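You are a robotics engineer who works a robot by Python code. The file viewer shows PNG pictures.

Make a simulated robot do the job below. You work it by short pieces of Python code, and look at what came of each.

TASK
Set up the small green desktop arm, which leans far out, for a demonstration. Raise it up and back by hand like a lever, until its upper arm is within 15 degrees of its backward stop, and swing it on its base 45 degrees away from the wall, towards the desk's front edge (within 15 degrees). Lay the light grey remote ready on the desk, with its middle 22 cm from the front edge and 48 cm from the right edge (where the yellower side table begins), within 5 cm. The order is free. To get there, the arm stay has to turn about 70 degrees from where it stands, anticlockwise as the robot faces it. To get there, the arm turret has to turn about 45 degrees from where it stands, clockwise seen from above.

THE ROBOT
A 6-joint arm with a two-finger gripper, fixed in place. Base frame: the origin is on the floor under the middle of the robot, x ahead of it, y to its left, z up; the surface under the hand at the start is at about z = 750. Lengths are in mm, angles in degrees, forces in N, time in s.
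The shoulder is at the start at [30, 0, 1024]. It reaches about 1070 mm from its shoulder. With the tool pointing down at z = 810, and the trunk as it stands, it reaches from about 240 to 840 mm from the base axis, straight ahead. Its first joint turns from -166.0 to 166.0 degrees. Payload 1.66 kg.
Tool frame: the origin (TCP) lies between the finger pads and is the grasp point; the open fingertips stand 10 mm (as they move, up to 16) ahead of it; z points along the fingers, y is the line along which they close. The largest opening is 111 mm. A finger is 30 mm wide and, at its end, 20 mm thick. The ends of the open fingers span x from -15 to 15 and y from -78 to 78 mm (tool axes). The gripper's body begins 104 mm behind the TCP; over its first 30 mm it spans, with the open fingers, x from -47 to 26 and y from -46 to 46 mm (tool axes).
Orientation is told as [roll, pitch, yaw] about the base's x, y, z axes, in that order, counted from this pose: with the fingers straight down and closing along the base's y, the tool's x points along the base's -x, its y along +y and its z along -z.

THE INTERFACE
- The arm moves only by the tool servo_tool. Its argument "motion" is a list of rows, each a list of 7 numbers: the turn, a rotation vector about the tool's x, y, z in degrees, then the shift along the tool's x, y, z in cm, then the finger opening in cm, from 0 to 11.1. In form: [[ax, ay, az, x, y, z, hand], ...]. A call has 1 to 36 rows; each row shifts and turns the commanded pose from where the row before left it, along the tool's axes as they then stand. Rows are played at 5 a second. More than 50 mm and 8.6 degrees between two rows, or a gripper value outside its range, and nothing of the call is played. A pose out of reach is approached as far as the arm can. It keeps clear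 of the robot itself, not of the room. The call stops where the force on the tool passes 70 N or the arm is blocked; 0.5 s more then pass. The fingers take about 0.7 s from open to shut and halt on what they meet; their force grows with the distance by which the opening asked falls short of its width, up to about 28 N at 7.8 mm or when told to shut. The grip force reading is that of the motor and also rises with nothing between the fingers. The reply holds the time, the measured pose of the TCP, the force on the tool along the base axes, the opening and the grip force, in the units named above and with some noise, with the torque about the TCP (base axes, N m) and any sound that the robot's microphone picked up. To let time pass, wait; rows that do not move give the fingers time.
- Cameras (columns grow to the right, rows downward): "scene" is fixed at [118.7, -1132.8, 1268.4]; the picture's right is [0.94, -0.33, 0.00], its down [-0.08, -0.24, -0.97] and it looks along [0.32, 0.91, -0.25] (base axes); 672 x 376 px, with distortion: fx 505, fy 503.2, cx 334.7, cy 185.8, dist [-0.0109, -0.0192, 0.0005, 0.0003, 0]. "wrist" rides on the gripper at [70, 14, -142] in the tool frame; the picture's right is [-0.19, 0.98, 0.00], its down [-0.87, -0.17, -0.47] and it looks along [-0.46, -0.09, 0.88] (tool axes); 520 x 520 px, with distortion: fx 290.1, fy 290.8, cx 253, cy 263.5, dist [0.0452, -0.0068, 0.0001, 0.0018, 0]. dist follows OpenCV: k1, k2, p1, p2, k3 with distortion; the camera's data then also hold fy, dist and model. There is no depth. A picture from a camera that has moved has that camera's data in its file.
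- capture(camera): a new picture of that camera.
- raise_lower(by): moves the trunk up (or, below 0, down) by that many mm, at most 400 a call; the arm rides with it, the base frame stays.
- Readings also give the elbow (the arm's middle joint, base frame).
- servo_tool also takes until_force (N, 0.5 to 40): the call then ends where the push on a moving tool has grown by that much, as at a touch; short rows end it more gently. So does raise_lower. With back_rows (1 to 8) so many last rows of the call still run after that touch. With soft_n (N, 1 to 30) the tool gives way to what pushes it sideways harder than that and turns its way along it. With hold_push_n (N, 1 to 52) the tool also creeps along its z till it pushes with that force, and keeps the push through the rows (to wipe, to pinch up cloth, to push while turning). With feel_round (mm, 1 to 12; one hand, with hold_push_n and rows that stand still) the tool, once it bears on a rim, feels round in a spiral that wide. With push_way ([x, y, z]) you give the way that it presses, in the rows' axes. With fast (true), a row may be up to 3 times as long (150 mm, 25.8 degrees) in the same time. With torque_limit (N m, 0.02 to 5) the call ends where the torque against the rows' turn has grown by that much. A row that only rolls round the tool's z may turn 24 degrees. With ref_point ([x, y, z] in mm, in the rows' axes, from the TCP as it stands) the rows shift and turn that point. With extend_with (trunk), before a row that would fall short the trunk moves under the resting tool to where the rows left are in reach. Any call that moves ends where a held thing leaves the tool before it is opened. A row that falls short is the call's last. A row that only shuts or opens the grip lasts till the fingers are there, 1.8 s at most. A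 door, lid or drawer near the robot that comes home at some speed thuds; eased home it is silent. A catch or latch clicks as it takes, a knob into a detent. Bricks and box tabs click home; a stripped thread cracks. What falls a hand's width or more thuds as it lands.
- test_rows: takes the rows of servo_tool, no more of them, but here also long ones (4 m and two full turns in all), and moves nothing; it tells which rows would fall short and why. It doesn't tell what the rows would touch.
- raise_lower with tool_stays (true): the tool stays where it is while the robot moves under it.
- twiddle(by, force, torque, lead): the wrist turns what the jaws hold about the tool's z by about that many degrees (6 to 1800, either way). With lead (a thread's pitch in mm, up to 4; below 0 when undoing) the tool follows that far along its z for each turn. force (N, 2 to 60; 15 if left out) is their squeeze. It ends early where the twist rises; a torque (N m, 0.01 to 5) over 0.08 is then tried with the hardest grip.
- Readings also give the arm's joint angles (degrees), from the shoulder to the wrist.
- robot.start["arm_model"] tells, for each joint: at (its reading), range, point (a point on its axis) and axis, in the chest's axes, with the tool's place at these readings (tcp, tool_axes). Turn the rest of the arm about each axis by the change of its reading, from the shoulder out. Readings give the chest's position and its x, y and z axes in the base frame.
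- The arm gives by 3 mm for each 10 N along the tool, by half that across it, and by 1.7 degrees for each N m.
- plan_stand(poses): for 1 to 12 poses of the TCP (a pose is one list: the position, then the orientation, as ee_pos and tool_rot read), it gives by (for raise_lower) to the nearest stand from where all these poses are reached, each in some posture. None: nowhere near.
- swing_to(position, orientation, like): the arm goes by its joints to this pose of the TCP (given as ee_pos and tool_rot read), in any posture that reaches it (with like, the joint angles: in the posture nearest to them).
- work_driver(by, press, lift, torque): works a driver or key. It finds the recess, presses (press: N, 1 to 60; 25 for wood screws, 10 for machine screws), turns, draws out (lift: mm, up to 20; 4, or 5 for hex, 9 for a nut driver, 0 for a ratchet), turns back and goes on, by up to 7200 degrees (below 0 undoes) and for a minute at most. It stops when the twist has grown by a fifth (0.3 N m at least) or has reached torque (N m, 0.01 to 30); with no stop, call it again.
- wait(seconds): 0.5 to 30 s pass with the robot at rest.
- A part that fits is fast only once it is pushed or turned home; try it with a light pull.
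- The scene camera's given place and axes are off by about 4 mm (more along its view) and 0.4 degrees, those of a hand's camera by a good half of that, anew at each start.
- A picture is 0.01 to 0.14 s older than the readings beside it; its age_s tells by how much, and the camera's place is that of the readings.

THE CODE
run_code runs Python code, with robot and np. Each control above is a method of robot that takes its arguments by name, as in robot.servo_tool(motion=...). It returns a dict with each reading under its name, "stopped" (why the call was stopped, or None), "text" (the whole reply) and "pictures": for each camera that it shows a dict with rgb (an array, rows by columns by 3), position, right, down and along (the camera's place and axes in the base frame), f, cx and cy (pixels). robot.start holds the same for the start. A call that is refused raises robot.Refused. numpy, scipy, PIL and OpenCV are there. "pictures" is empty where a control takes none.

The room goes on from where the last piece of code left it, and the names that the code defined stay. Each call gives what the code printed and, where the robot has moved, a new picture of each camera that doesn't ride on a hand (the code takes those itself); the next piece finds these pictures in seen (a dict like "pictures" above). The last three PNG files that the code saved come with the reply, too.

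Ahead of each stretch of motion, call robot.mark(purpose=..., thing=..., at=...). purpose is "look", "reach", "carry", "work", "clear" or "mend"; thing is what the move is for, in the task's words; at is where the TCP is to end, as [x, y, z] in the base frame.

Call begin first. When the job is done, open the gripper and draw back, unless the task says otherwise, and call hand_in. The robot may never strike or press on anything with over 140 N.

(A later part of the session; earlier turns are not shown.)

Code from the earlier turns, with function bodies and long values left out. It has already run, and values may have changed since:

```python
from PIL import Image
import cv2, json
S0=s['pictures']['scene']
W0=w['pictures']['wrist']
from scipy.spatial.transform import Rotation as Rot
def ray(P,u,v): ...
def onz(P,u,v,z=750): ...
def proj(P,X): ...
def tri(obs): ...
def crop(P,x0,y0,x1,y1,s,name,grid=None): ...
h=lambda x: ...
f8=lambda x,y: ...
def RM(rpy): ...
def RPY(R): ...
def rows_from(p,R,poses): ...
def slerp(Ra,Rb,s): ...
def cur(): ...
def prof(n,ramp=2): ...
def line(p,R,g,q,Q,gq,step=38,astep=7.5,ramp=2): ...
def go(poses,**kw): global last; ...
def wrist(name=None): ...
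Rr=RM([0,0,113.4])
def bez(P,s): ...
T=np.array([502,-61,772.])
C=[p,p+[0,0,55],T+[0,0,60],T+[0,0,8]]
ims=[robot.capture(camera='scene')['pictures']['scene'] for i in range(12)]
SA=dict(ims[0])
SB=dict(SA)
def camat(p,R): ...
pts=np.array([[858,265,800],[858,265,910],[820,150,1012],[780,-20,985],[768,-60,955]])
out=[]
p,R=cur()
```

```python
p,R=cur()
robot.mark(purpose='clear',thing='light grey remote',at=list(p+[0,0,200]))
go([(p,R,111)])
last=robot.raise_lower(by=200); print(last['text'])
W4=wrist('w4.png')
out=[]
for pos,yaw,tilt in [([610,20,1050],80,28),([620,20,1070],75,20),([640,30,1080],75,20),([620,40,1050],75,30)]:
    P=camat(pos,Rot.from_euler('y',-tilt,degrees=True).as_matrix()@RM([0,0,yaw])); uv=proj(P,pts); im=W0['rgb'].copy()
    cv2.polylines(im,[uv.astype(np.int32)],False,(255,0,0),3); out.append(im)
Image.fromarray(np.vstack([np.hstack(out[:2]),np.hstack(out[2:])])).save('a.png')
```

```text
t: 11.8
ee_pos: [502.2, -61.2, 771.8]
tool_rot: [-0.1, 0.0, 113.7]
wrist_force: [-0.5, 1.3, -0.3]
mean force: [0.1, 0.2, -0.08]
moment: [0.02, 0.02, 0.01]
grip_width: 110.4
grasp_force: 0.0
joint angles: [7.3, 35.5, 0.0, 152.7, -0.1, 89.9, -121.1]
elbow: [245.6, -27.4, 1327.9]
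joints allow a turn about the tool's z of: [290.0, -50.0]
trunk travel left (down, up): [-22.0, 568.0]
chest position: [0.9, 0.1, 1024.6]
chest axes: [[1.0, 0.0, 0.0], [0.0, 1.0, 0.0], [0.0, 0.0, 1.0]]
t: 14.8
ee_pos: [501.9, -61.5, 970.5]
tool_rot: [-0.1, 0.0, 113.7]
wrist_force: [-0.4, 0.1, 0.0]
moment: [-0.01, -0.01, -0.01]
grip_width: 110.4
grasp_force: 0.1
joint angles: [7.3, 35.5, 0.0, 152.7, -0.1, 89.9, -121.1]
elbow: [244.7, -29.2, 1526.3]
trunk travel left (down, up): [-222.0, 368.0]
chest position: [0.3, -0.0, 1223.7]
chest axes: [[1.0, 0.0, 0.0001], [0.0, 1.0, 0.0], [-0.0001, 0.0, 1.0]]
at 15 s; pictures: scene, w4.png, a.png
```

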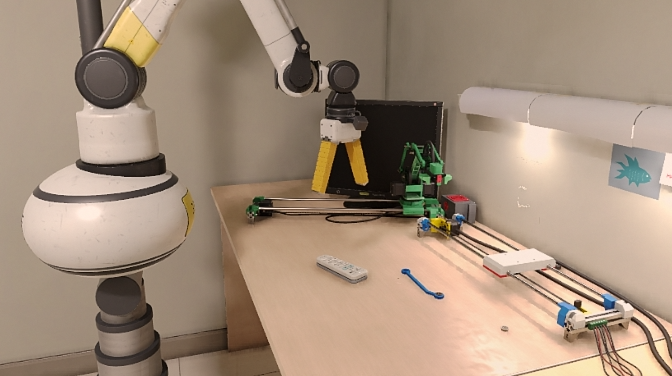

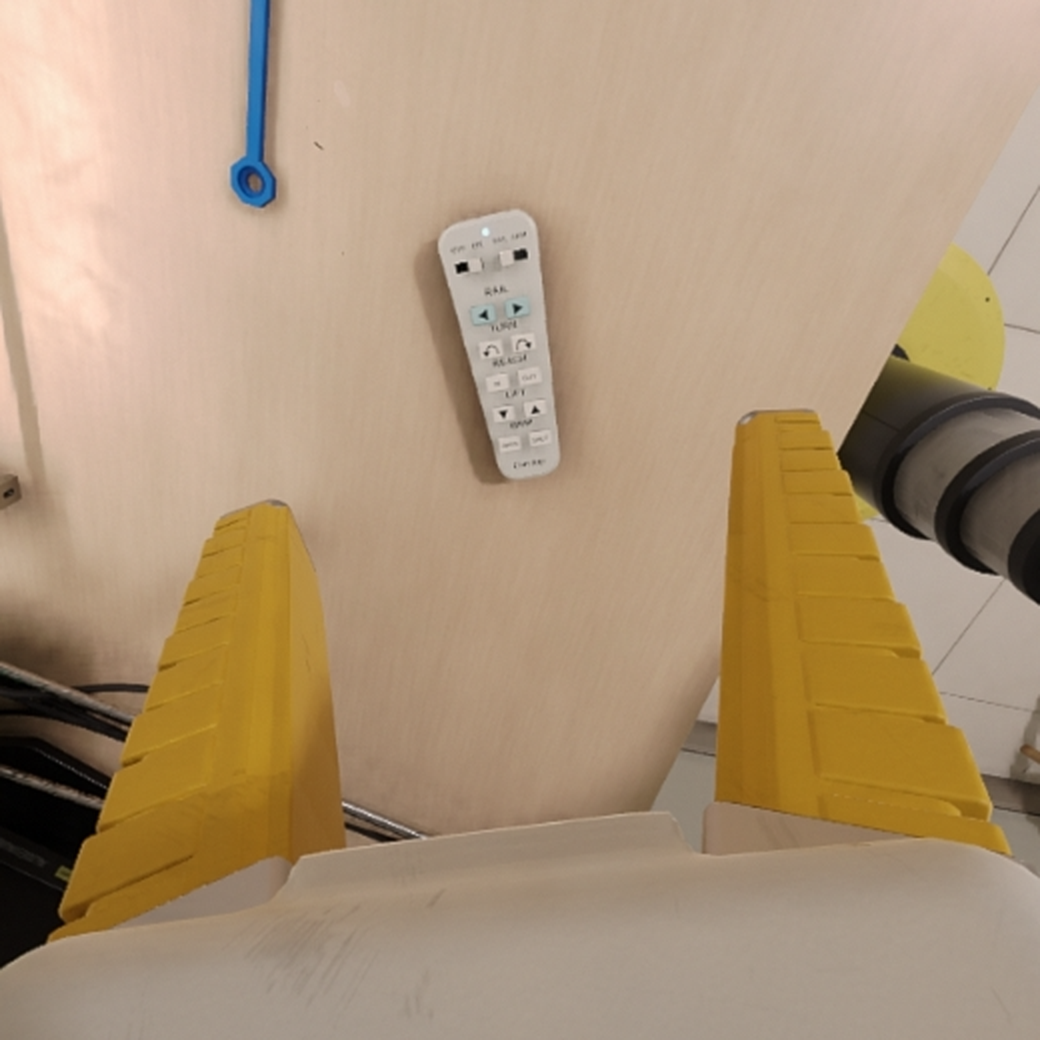

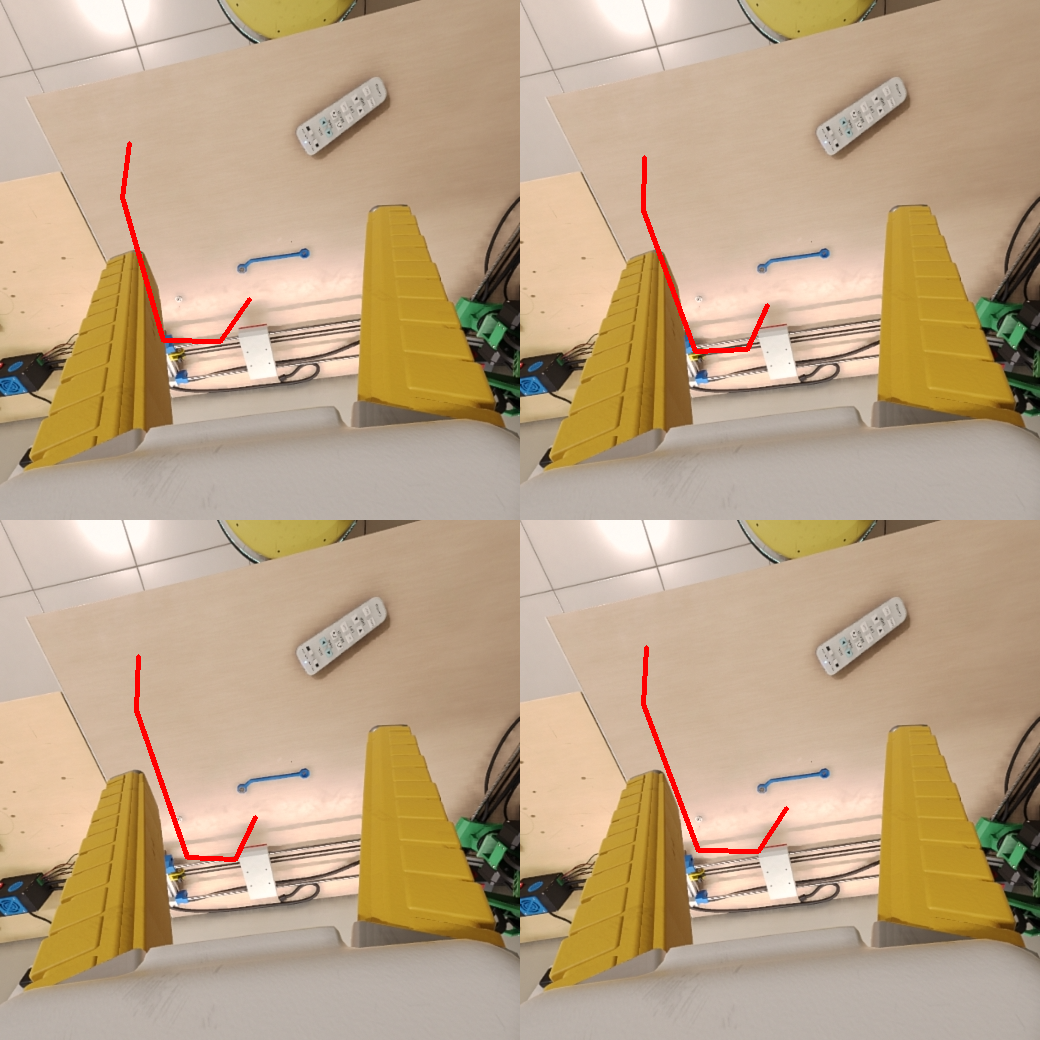

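```python
print('remote middle',(onz(W4,h(483),h(215),772)+onz(W4,h(530),h(478),772))/2)
p,R=cur()
Q=Rot.from_euler('y',-30,degrees=True).as_matrix()@RM([0,0,75])
robot.mark(purpose='reach',thing='small green desktop arm',at=[650,60,1075])
ps=line(p,R,111,[650,60,1075],Q,111)
t=robot.test_rows(motion=rows_from(p,R,ps)); print(t['text'])
if 'every row' in t['text']:
    go(ps); W5=wrist('w5.png')
```

```text
remote middle [500.8 -60.3 772. ]
every row is in reach
t: 17.1
ee_pos: [651.1, 59.6, 1078.0]
tool_rot: [-29.2, -7.2, 76.6]
wrist_force: [0.4, -0.3, 0.9]
moment: [0.02, 0.01, 0.03]
grip_width: 110.7
grasp_force: 0.0
joint angles: [-7.1, 27.7, 0.0, 139.2, -4.6, 60.3, -66.4]
elbow: [203.9, 20.4, 1555.7]
joints allow a turn about the tool's z of: [240.0, -100.0]
trunk travel left (down, up): [-222.0, 368.0]
chest position: [0.4, -0.1, 1223.8]
chest axes: [[1.0, 0.0, 0.0], [0.0, 1.0, 0.0001], [0.0, -0.0001, 1.0]]
at 17 s; pictures: scene, w5.png
```

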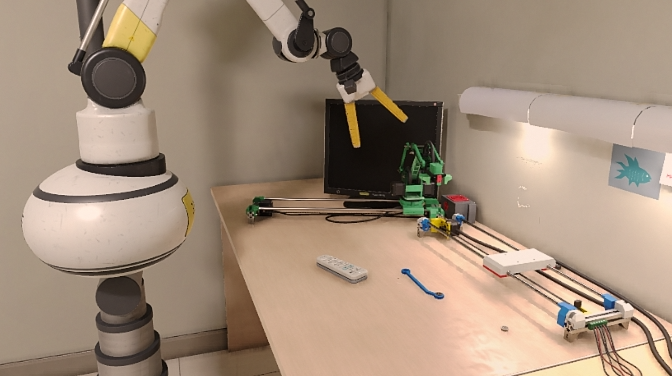

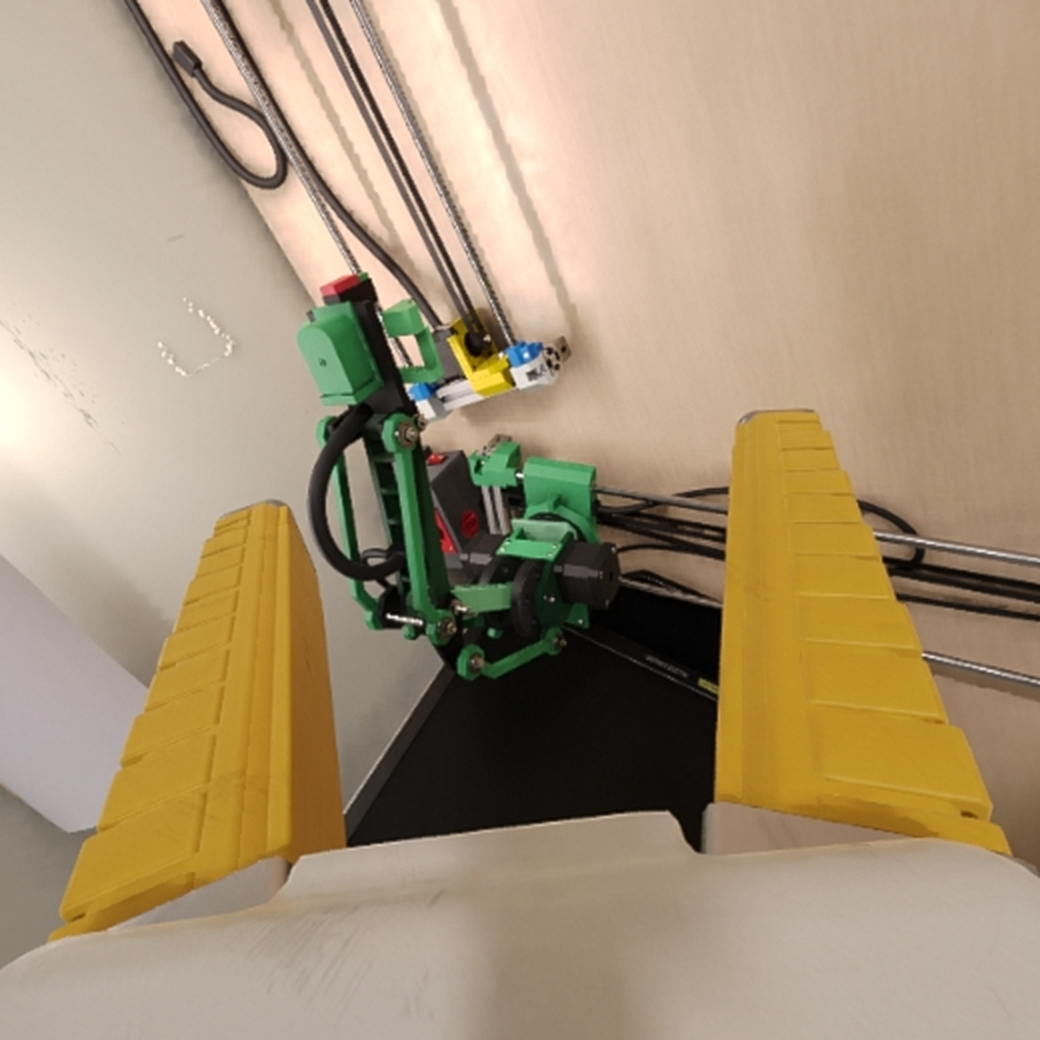

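```python
def avg(cam,n=8,g=0.6):
    ims=[robot.capture(camera=cam)['pictures'][cam] for i in range(n)]
    P=dict(ims[0]); a=np.mean([i['rgb'].astype(float) for i in ims],0)
    for k in ('position','right','down','along'): P[k]=np.mean([i[k] for i in ims],0)
    P['rgb']=(255*(a/255)**g).astype(np.uint8); return P
A5=avg('wrist')
crop(A5,170,210,320,350,7,'a.png',10)
crop(A5,135,125,245,255,8,'b.png',10)
```

```text
at 17 s; pictures: a.png, b.png
```

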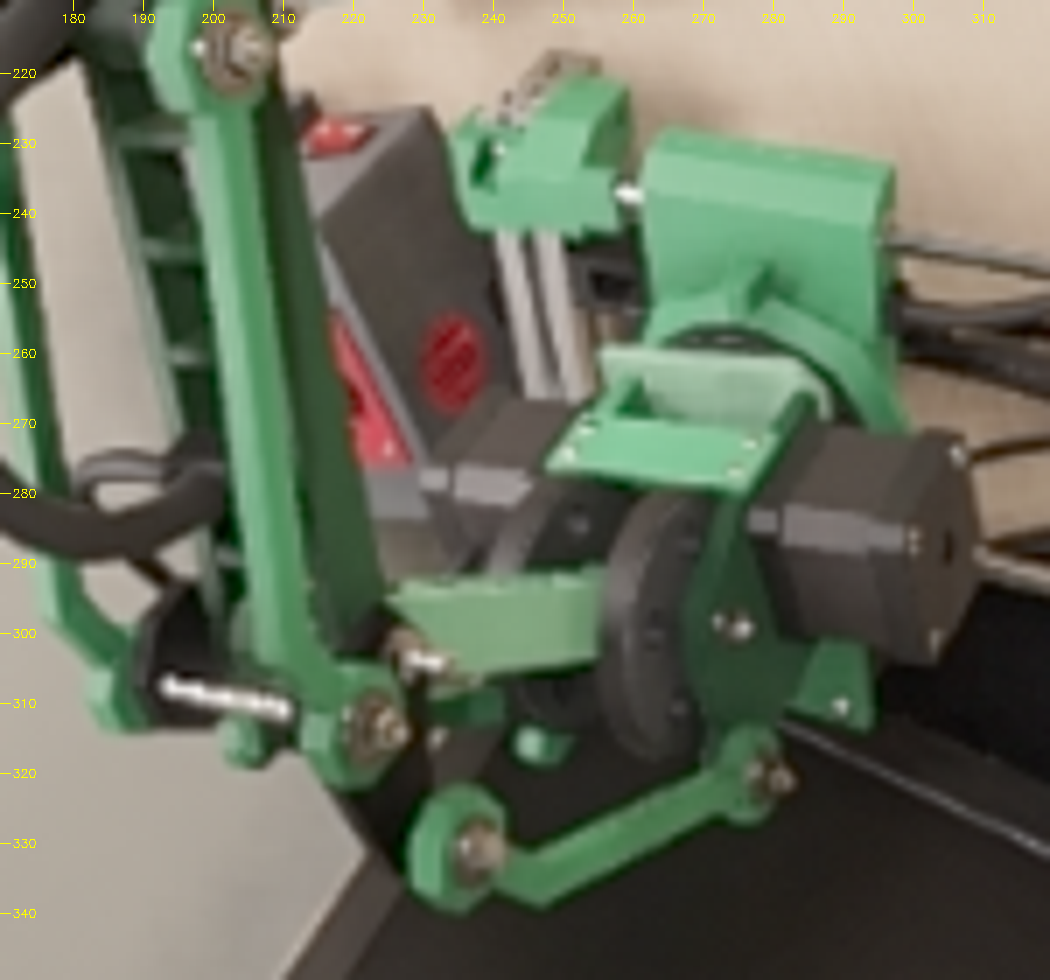

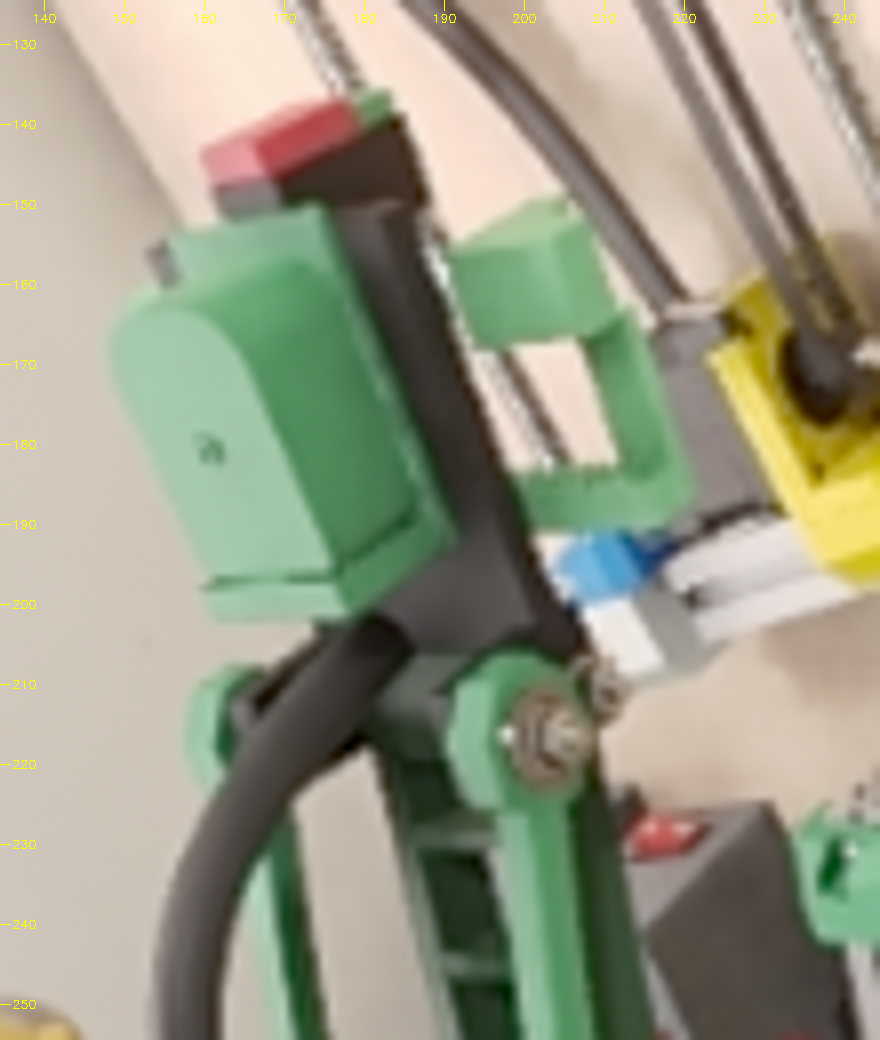

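```python
F=dict(stayLo=((281,321),(397.5,170)),stayUp=((238.5,331),(404,145.7)),sh=((275,299),(402.5,176)),el=((233,304.5),(409,152.3)),
 lkRear=((225,313.5),(410,145.7)),lkFront=((205,216.5),(419.5,163.5)),red=((163,143),(439,174.5)),m1=((300,287),(392.5,184.5)),m2=((306.5,274.5),(392,194)),
 plateFar=((247.5,276),(421.7,184.7)),plateNear=((277,279.5),(405.5,185)),carrNear=((297,233),(402.7,213.7)),carrFar=((264,228),(423,213.5)),
 hoodFront=((154,163),(437.5,165)),hoodRearNear=((176.5,197),(429.3,162.6)),farLk=((163,214),(441,163)))
X={}
for k,(a,b) in F.items():
    X[k],e=tri([(A5,*a),(S0,*b)]); print(k,X[k],e)
for a,b in [('stayLo','stayUp'),('sh','el'),('lkRear','lkFront'),('plateNear','plateFar'),('carrNear','carrFar'),('lkFront','farLk')]:
    d=X[b]-X[a]; print(a,b,np.linalg.norm(d),'az',np.degrees(np.arctan2(d[1],d[0])),'el',np.degrees(np.arcsin(d[2]/np.linalg.norm(d))))
a=onz(A5,h(600),h(489),790);b=onz(A5,h(1038),h(561),790);print(a,b,np.degrees(np.arctan2(*(a-b)[1::-1])))
print('monitor',tri([(A5,h(708),h(687)),(S0,h(729),h(387))]),tri([(A5,h(667),h(666)),(S0,h(757),h(390))]))
```

```text
stayLo [818.4 284.  910.5] [array([-1.6,  0.3]), array([-0.7,  0.3])]
stayUp [ 800.   206.2 1003.4] [array([-1.2,  0.5]), array([-0.4,  0.3])]
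sh [818.  247.5 898.9] [array([-1.8,  0.3]), array([-0.8,  0.4])]
el [801.3 176.2 988.3] [array([-1.7,  0.6]), array([-0.6,  0.4])]
lkRear [ 801.3  173.5 1007.4] [array([-2.8,  1.1]), array([-0.9,  0.8])]
lkFront [774.3  61.8 979.3] [array([-2.4,  0.7]), array([-0.7,  0.6])]
red [789.5 -16.1 964.3] [array([-3. ,  0.8]), array([-0.8,  0.8])]
m1 [782.3 245.2 875.1] [array([-2.4,  0.2]), array([-1.1,  0.4])]
m2 [781.5 244.5 844.8] [array([-2.1,  0.1]), array([-1. ,  0.3])]
plateFar [870.1 215.7 874.3] [array([-1.3,  0.3]), array([-0.6,  0.3])]
plateNear [818.4 228.4 873.9] [array([-2.6,  0.4]), array([-1.2,  0.6])]
carrNear [796.1 193.4 794.4] [array([-1.3,  0.1]), array([-0.7,  0.2])]
carrFar [853.5 170.8 795.5] [array([-1.4,  0.3]), array([-0.7,  0.3])]
hoodFront [790.5  -4.5 986.9] [array([-3.3,  1. ]), array([-0.8,  0.8])]
hoodRearNear [787.5  32.  986.9] [array([-2.3,  0.7]), array([-0.6,  0.6])]
farLk [831.3  45.  979.9] [array([-2.2,  0.8]), array([-0.6,  0.6])]
stayLo stayUp 122.53852873698368 az -103.29654222445846 el 49.30279369620587
sh el 115.53205820882772 az -103.17922864534619 el 50.652628870465456
lkRear lkFront 118.34876273436748 az -103.60533803541067 el -13.708008660320324
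plateNear plateFar 53.24792974833141 az -13.854919956076007 el 0.47368807095660753
carrNear carrFar 61.7112791633932 az -21.503340222852962 el 1.0147737540268589
lkFront farLk 59.400156076647356 az -16.354464226546803 el 0.5826701824090335
[800.6 218.5 790. ] [529.  322.7 790. ] -20.988318139765802
monitor (array([783. , 468.4, 789.6]), [array([-0.6, -0.1]), array([-0.3, -0. ])]) (array([823.2, 444.3, 785.9]), [array([-2.2, -0.2]), array([-1.2,  0.2])])
at 17 s; pictures: none, as the robot has not moved
```

```python
p,R=cur()
Rg=RM([0,0,76.5])
robot.mark(purpose='reach',thing='small green desktop arm',at=[795,12,981])
ps=line(p,R,111,[794,12,1055],Rg,70,step=30,astep=6)
print([round(min((q+Q@[0,s*(g/2+22),16])[2] for s in (-1,1))) for q,Q,g in ps])
t=robot.test_rows(motion=rows_from(p,R,ps)); print(t['text'])
if 'every row' in t['text']:
    go(ps); W6=wrist('w6.png'); A6=avg('wrist')
```

```text
[1028, 1029, 1032, 1034, 1036, 1038, 1039, 1039]
every row is in reach
t: 19.2
ee_pos: [793.5, 11.5, 1052.7]
tool_rot: [0.2, 0.2, 76.7]
wrist_force: [-1.4, 0.3, 0.0]
moment: [0.01, -0.04, -0.02]
grip_width: 70.5
grasp_force: 1.6
joint angles: [-1.0, 62.5, 0.0, 105.7, -0.1, 90.2, -75.7]
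elbow: [362.0, 8.0, 1395.8]
joints allow a turn about the tool's z of: [240.0, -90.0]
trunk travel left (down, up): [-222.0, 368.0]
chest position: [-0.0, -0.1, 1223.8]
chest axes: [[1.0, 0.0, 0.0004], [0.0, 1.0, 0.0001], [-0.0004, -0.0001, 1.0]]
at 19 s; pictures: scene, w6.png
```

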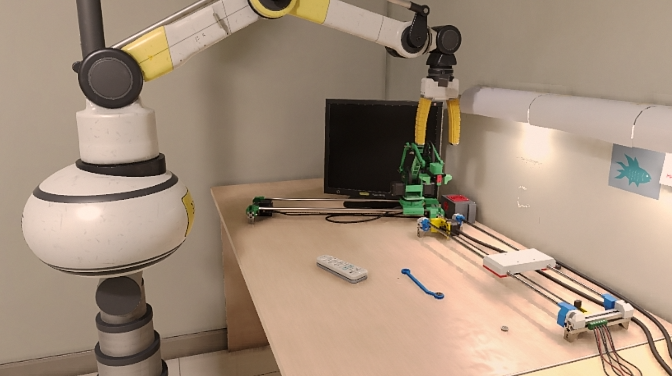

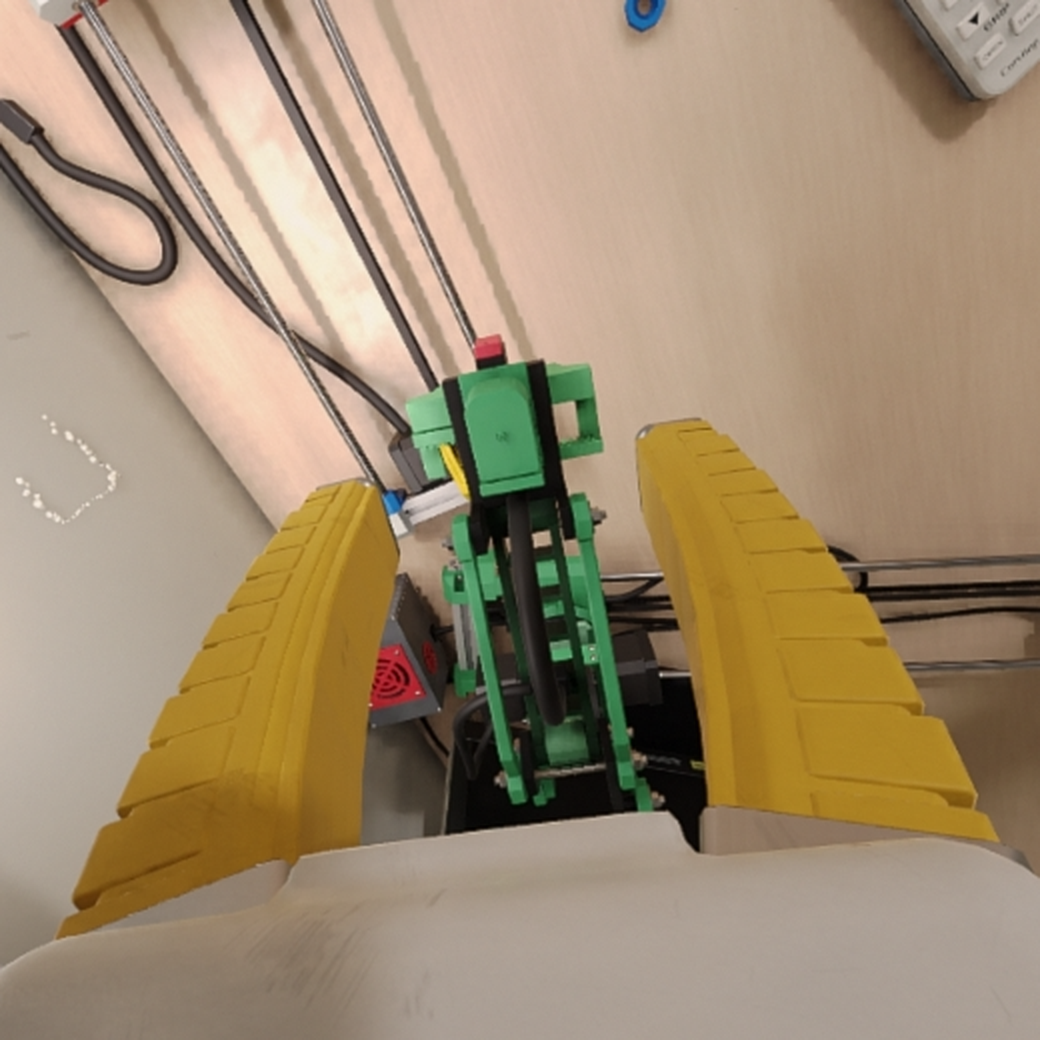

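```python
crop(A6,195,160,315,285,8,'a.png',10)
crop(A6,210,270,345,415,7,'b.png',10)
S6=avg('scene'); crop(S6,385,90,475,222,8,'c.png',10)
```

```text
at 19 s; pictures: a.png, b.png, c.png
```

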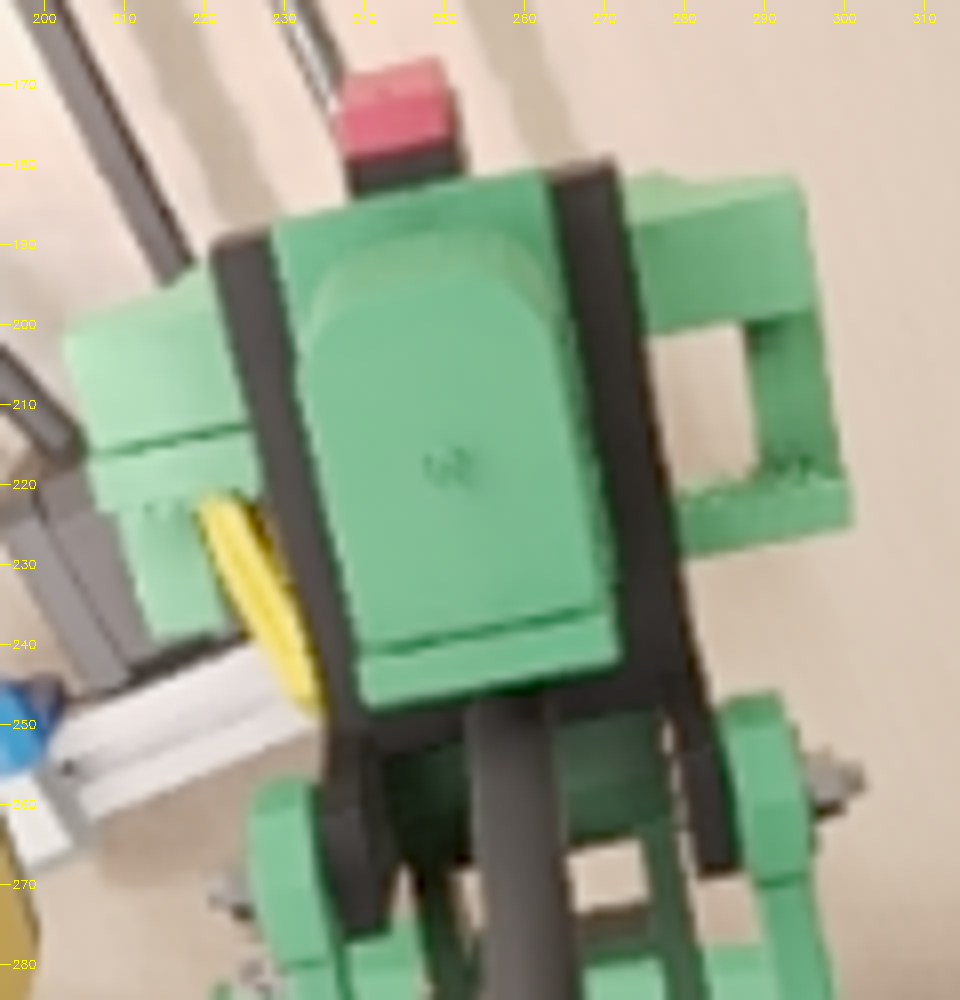

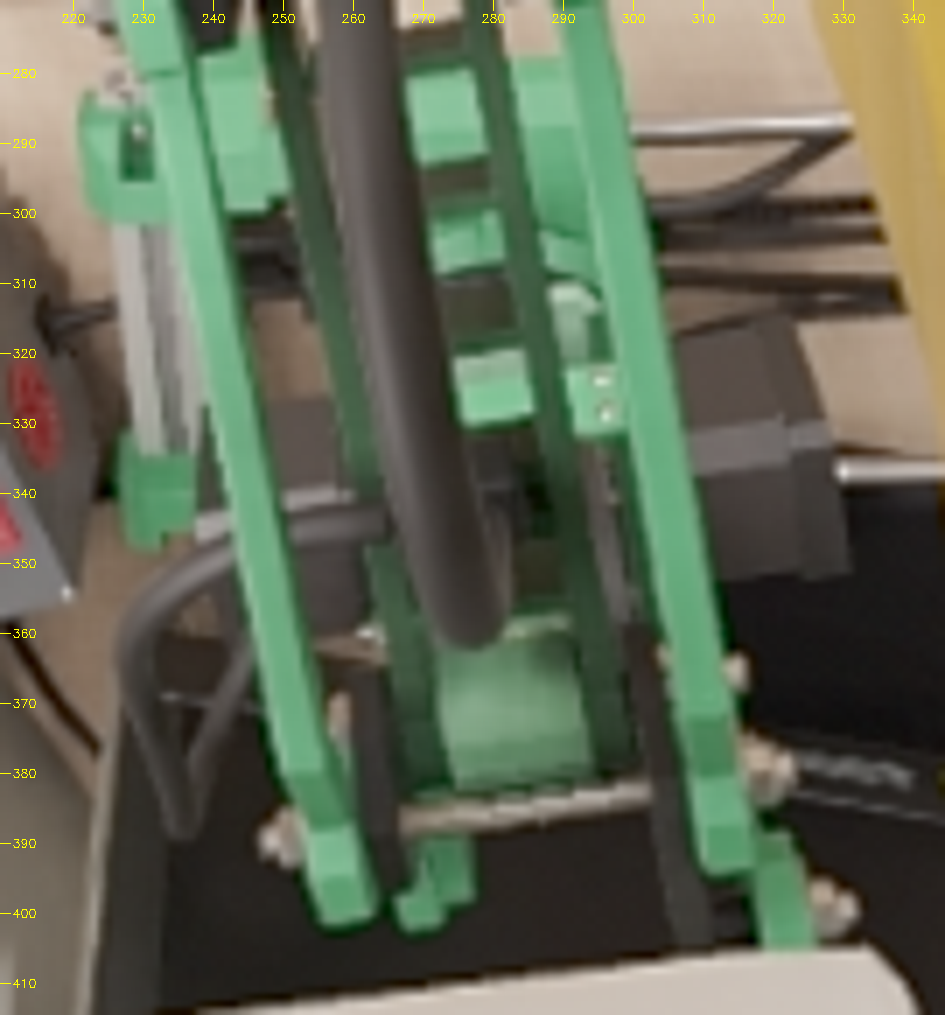

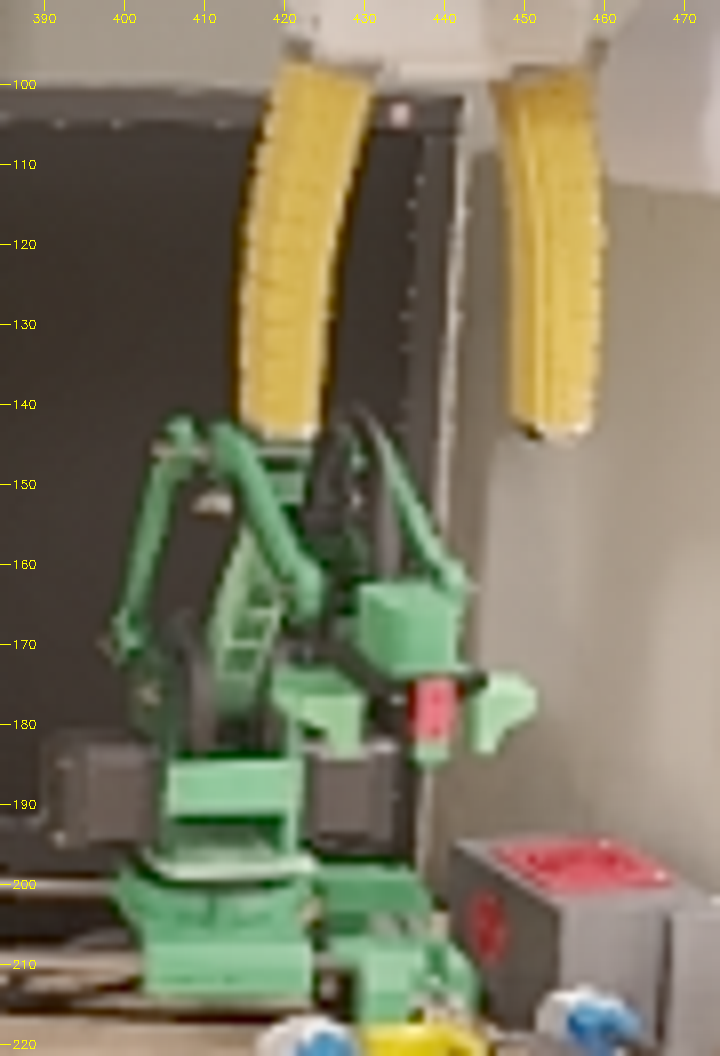

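```python
F2=dict(logo=((160.7,180.7),(250.5,217.7),None),hoodRN=((177.5,202),(272,242),(429.3,162.6)),hoodRF=((160.5,201.5),(240.5,248),None),
 slotN=((176.3,197.2),(269.5,235.6),None),slotF=((160,197.5),(239.3,241.3),None),flangeN=((174.3,150),(262.5,181.5),None),flangeF=((155.5,154),(228.5,188),None),
 redN=((166,147.5),(250.5,172),None),
 lkFront=((206,216.3),(301.8,256.7),(419.5,163.5)),lkRear=((226,314),(322.5,379.3),(409,145.7)),stayUp=((240,331.3),(331.5,399.3),(404,145.7)),el=((233.5,305),(316,365.7),(409,152.3)),
 scr1=((276.8,273),(295.5,324),None),scr2=((274.7,277),(296,328.3),None),mcorner=((299,286.3),(327,331),None),lbl=((h(708),h(687)),(h(700),h(765)),None))
Y={}
for k,(a,b,c) in F2.items():
    Y[k],e=tri([(A5,*a),(A6,*b)]); print(k,Y[k],e,None if c is None else proj(S0,Y[k])[0]-c)
farF=onz(A6,221,271,Y['lkFront'][2]); farR=onz(A6,247,390,Y['lkRear'][2]); print(farF,farR)
mF=(farF+Y['lkFront'])/2; mR=(farR+Y['lkRear'])/2
az=lambda d:np.degrees(np.arctan2(d[1],d[0]))
print(mF,mR,np.linalg.norm(mF-mR),az(mF-mR),az(Y['logo']-mR),az(farF-Y['lkFront']),az(farR-Y['lkRear']))
print('hood front top',onz(A6,247,194,Y['logo'][2]))
p,R=cur(); print('finger tips in scene',proj(S0,[p+R@[0,45,14],p+R@[0,-45,14]]))
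print('scr W0',tri([(A5,276.8,273),(A6,295.5,324),(W0,498.7,324.2)]),tri([(A5,274.7,277),(A6,296,328.3),(W0,503,327.7)]), tri([(A5,251,274.5),(W0,493.3,346.2)]))
```

```text
logo [796.   13.  983.1] [array([0. , 0.3]), array([-0.1, -0.4])] None
hoodRN [788.5  37.5 985.4] [array([-0. ,  0.2]), array([-0.1, -0.2])] [-1.3  0.7]
hoodRF [813.4  31.7 984.4] [array([0.1, 0.9]), array([-0.2, -1.1])] None
slotN [788.5  32.8 983.3] [array([-0., -0.]), array([-0. ,  0.1])] None
slotF [812.4  27.4 982.5] [array([-0. ,  0.2]), array([-0.1, -0.3])] None
flangeN [778.   -4.4 963.2] [array([0.2, 1.1]), array([-0.2, -1.3])] None
flangeF [804.8 -10.2 963. ] [array([0.1, 0.4]), array([-0.1, -0.4])] None
redN [784.1 -12.4 964.3] [array([-0.6, -1.8]), array([0.4, 2.3])] None
lkFront [771.8  63.1 977.4] [array([0. , 0.6]), array([-0.2, -0.7])] [-1.8  1.2]
lkRear [ 796.6  174.5 1006.3] [array([-0.1,  0.6]), array([-0.2, -0.7])] [-1.5  1.2]
stayUp [ 797.8  208.4 1002.5] [array([-0.2,  0.9]), array([-0.3, -1.2])] [-1.4  0.5]
el [799.9 178.  986.7] [array([-0.1,  0.3]), array([-0.1, -0.3])] [-1.3  0.9]
scr1 [822.  228.6 856.8] [array([-0.1,  0.6]), array([-0.1, -0.6])] None
scr2 [822.8 229.9 865.1] [array([-0. ,  0.4]), array([-0.1, -0.3])] None
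mcorner [783.1 248.2 870.3] [array([-0. ,  0.4]), array([-0.1, -0.3])] None
lbl [787.5 480.5 779.5] [array([ 0., -0.]), array([-0. ,  0.1])] None
[839.9  48.2 977.4] [ 866.5  160.2 1006.3]
[805.8  55.7 977.4] [ 831.5  167.3 1006.3] 118.17616688440908 -102.95900061215387 -102.96203180743973 -12.339341112014942 -11.532861361130676
hood front top [791.   -4.2 983.1]
finger tips in scene [[418.7 145.4]
 [452.3 145. ]]
scr W0 (array([821.7, 226.9, 858.5]), [array([-0.7,  0.4]), array([-0.2, -0.8]), array([ 0.5, -0.5])]) (array([822.3, 227.8, 867.5]), [array([-0.9,  0.3]), array([-0. , -0.4]), array([ 0.3, -0.7])]) (array([855.5, 209.3, 878.6]), [array([-1. , -0.2]), array([ 0.5, -0.8])])
at 19 s; pictures: none, as the robot has not moved
```

```python
off=np.array([-1.4,0.9])
for k,(a,b) in F.items():
    X[k],e=tri([(A5,*a),(S0,*(np.array(b)+off))]); print(k,X[k],e)
psi0=-102.7
U=lambda a:np.array([np.cos(np.radians(a)),np.sin(np.radians(a)),0])
u=U(psi0); n=U(psi0+90); H=Y['logo']
for k in ('stayLo','stayUp','sh','el','lkRear','lkFront'): print(k,'rad %.1f lat %.1f z %.1f'%((X[k]-H)@u,(X[k]-H)@n,X[k][2]))
for k in ('stayUp','el','lkRear','lkFront','hoodRN','flangeN'): print('Y',k,'rad %.1f lat %.1f z %.1f'%((Y[k]-H)@u,(Y[k]-H)@n,Y[k][2]))
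def line3(o1,o2):
    N=[];c=[]
    for P,a,b in (o1,o2):
        o,d1=ray(P,*a);_,d2=ray(P,*b);m=np.cross(d1,d2);m/=np.linalg.norm(m);N.append(m);c.append(m@o)
    return [np.linalg.solve(np.array(N+[[1,0,0]]),np.array(c+[x])) for x in (600,800)]
print('near rod',line3((A5,(h(600),h(489)),(h(1038),h(561))),(S0,np.array([h(550),h(418)])+off,np.array([h(800),h(421)])+off)))
print('far rod',line3((A5,(h(925),h(656)),(h(1038),h(681))),(S0,np.array([h(550),h(399)])+off,np.array([h(800),h(401)])+off)))
def overlay(P,O,x0,y0,x1,y1,s,name,psi=psi0,th=50,circ=((825,40),(815,48))):
    a=np.array(Image.fromarray(P['rgb'][y0:y1,x0:x1]).resize(((x1-x0)*s,(y1-y0)*s),Image.BICUBIC))
    def pl(Xs,c): cv2.polylines(a,[np.round((proj(P,Xs)-[x0,y0]+.5)*s).astype(np.int32)],False,c,1)
    u=U(psi);n=U(psi+90)
    E=O+120*(u*np.cos(np.radians(th))+np.array([0,0,np.sin(np.radians(th))]))
    pl([[O[0],O[1],780],O,E],(255,0,0)); pl([O-35*n,O+35*n],(255,255,0)); pl([E-35*n,E+35*n],(255,255,0))
    for z,r in circ: pl([np.array([O[0],O[1],z])+r*U(t) for t in range(0,361,10)],(0,0,255))
    Image.fromarray(a).save(name)
O=H-238*u; O[2]=895; print(O)
overlay(A5,O,170,210,320,350,7,'a.png')
WB=dict(W0);WB['rgb']=(255*(W0['rgb']/255)**.6).astype(np.uint8)
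overlay(WB,O,430,270,520,400,8,'b.png')
SC=dict(SB);SC['cx']+=1.4;SC['cy']-=.9
overlay(SC,O,385,132,465,222,12,'c.png')
```

```text
stayLo [816.7 285.3 908.7] [array([0., 0.]), array([ 0. , -0.1])]
stayUp [ 797.2  205.8 1002.6] [array([ 0.7, -0.2]), array([ 0.2, -0.3])]
sh [816.2 248.6 897.2] [array([-0.2,  0.1]), array([-0.1, -0. ])]
el [798.6 176.  987.4] [array([ 0.2, -0. ]), array([ 0.1, -0.1])]
lkRear [ 798.5  173.1 1006.6] [array([-1. ,  0.4]), array([-0.3,  0.2])]
lkFront [772.1  62.1 978.4] [array([-0.3,  0.1]), array([-0.1,  0. ])]
red [787.4 -15.7 963.5] [array([-1. ,  0.3]), array([-0.3,  0.2])]
m1 [781.1 247.  872.8] [array([-0.7,  0.1]), array([-0.3,  0.1])]
m2 [780.3 246.4 842.4] [array([-0.5,  0.1]), array([-0.2,  0. ])]
plateFar [867.9 216.2 873. ] [array([ 0.2, -0. ]), array([ 0.1, -0.1])]
plateNear [816.7 229.6 872.1] [array([-1. ,  0.2]), array([-0.5,  0.2])]
carrNear [794.8 194.9 792.2] [array([0.2, 0. ]), array([ 0.1, -0.1])]
carrFar [851.8 171.7 793.8] [array([0., 0.]), array([ 0. , -0.1])]
hoodFront [788.3  -4.1 986.2] [array([-1.2,  0.4]), array([-0.3,  0.3])]
hoodRearNear [785.2  32.3 986.1] [array([-0.3,  0.1]), array([-0.1,  0. ])]
farLk [828.7  45.2 979.2] [array([-0.3,  0.1]), array([-0.1,  0. ])]
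stayLo rad -270.1 lat -39.7 z 908.7
stayUp rad -188.3 lat -41.3 z 1002.6
sh rad -234.3 lat -32.1 z 897.2
el rad -159.6 lat -33.3 z 987.4
lkRear rad -156.7 lat -32.8 z 1006.6
lkFront rad -42.6 lat -34.1 z 978.4
Y stayUp rad -191.1 lat -41.2 z 1002.5
Y el rad -161.8 lat -32.5 z 986.7
Y lkRear rad -157.6 lat -35.0 z 1006.3
Y lkFront rad -43.6 lat -34.7 z 977.4
Y hoodRN rad -22.2 lat -12.7 z 985.4
Y flangeN rad 21.0 lat -13.7 z 963.2
near rod [array([600. , 289.2, 797.8]), array([800. , 212.9, 797.2])]
far rod [array([600. , 402. , 798.6]), array([800. , 335.6, 796. ])]
[848.3 245.2 895. ]
at 19 s; pictures: a.png, b.png, c.png
```

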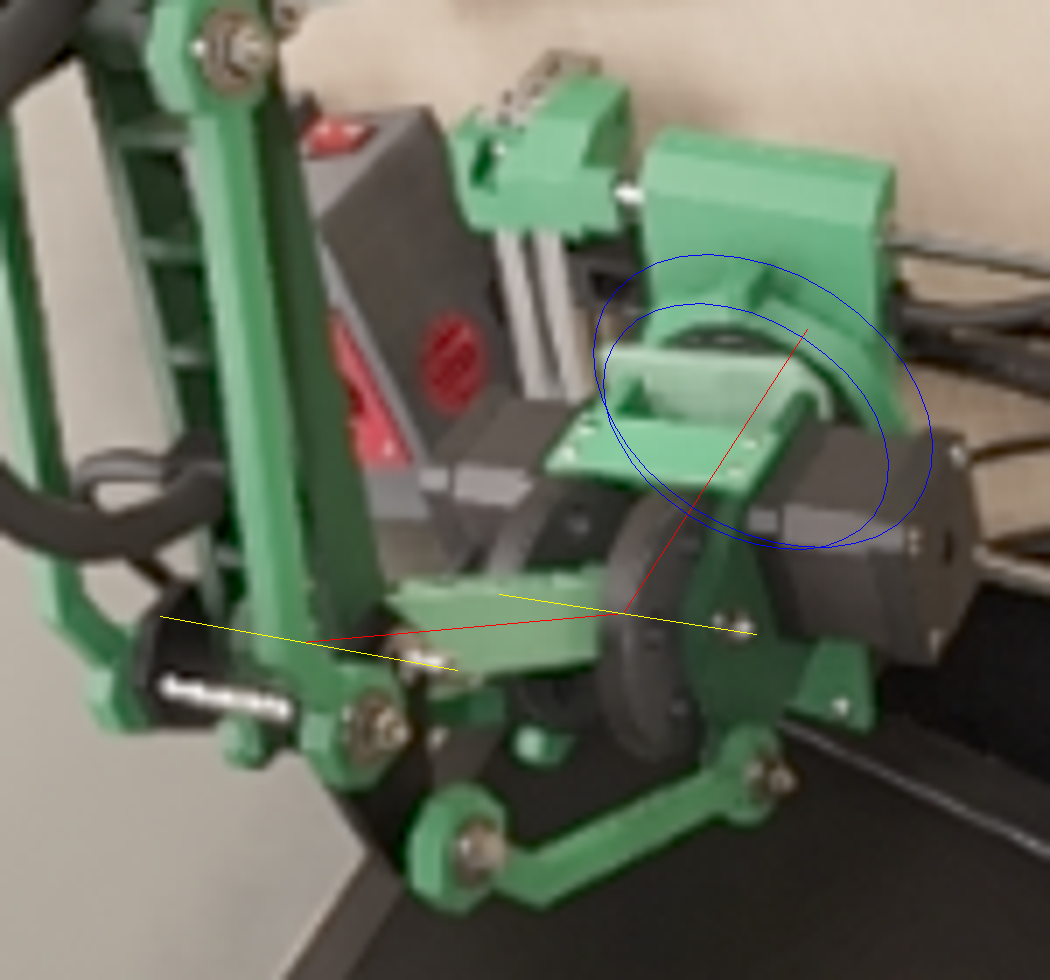

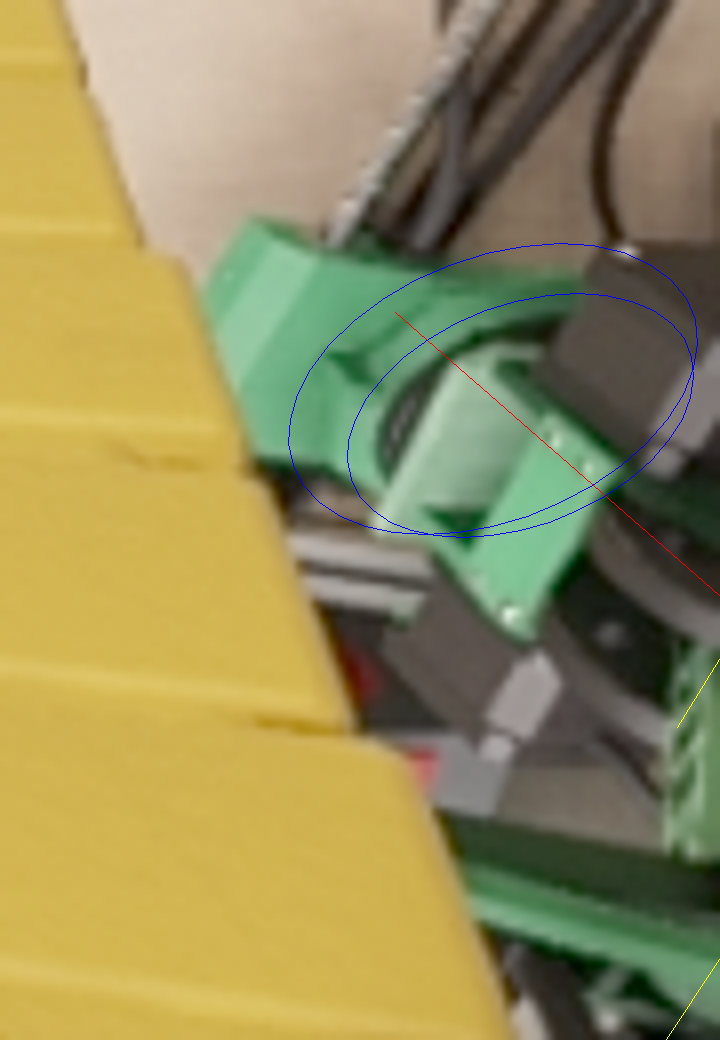

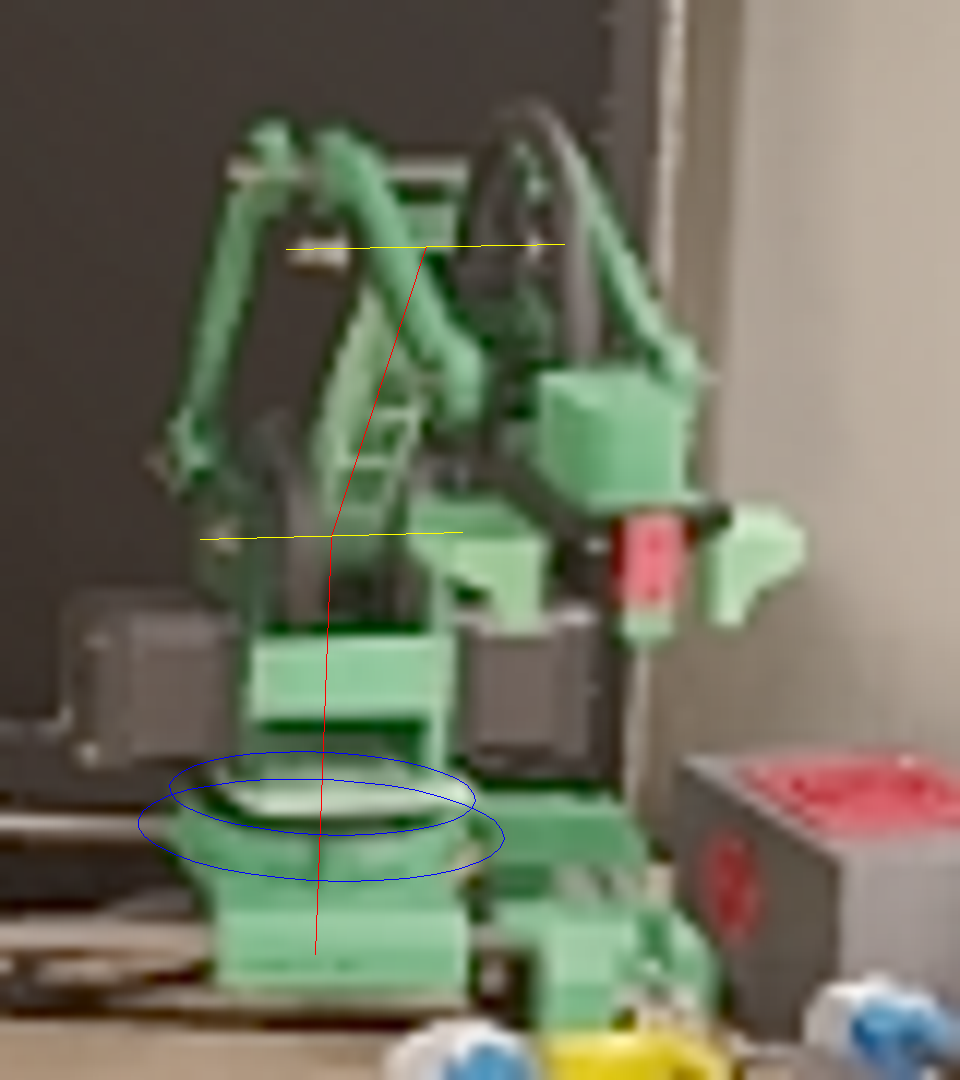

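```python
AX=np.array([849,248,0.])
Rg=RM([0,0,psi0+180])
G=np.array([796.3,14.8,981.5])
def gpose(dpsi,th,G0=None,R0_=None):
    G0=G if G0 is None else G0; R0_=Rg if R0_ is None else R0_
    d=120*(u*(np.cos(np.radians(th))-np.cos(np.radians(50)))+np.array([0,0,np.sin(np.radians(th))-np.sin(np.radians(50))]))
    Z=Rot.from_euler('z',dpsi,degrees=True).as_matrix()
    return AX+Z@(G0+d-AX),Z@R0_
p,R=cur()
plan=[(G,Rg,50)]+[(*gpose(a,50),0) for a in (-15,-30,-45)]+[(*gpose(-45,t),0) for t in range(60,136,15)]
print([q for q,_,_ in plan]); t=robot.test_rows(motion=rows_from(p,R,plan)); print(t['text'])
if 'every row' in t['text']:
    go(line(p,R,70,G,Rg,50,step=18)); A7=avg('wrist',4); crop(A7,140,130,380,370,4,'a.png',20)
    S7=avg('scene'); crop(S7,385,110,475,222,8,'c.png',10)
```

```text
[array([796.3,  14.8, 981.5]), array([737.7,  36.4, 981.5]), array([686.8,  72.4, 981.5]), array([646.8, 120.4, 981.5]), array([661.3, 129.5, 993.5]), array([ 685.8,  145. , 1005.5]), array([ 712. ,  161.6, 1009.6]), array([ 738.3,  178.2, 1005.5]), array([762.8, 193.6, 993.5]), array([783.8, 206.9, 974.4])]
every row is in reach
t: 21.1
ee_pos: [796.8, 18.1, 981.8]
tool_rot: [0.0, -0.1, 77.2]
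wrist_force: [0.5, 0.2, -0.1]
moment: [0.04, -0.02, -0.01]
grip_width: 49.5
grasp_force: 1.6
joint angles: [-1.3, 68.1, 0.0, 112.4, 0.1, 90.0, -75.9]
elbow: [378.1, 7.1, 1361.7]
joints allow a turn about the tool's z of: [240.0, -90.0]
trunk travel left (down, up): [-222.0, 368.0]
chest position: [0.5, -0.1, 1223.8]
chest axes: [[1.0, 0.0, -0.0001], [0.0, 1.0, 0.0001], [0.0001, -0.0001, 1.0]]
at 21 s; pictures: scene, a.png, c.png
```

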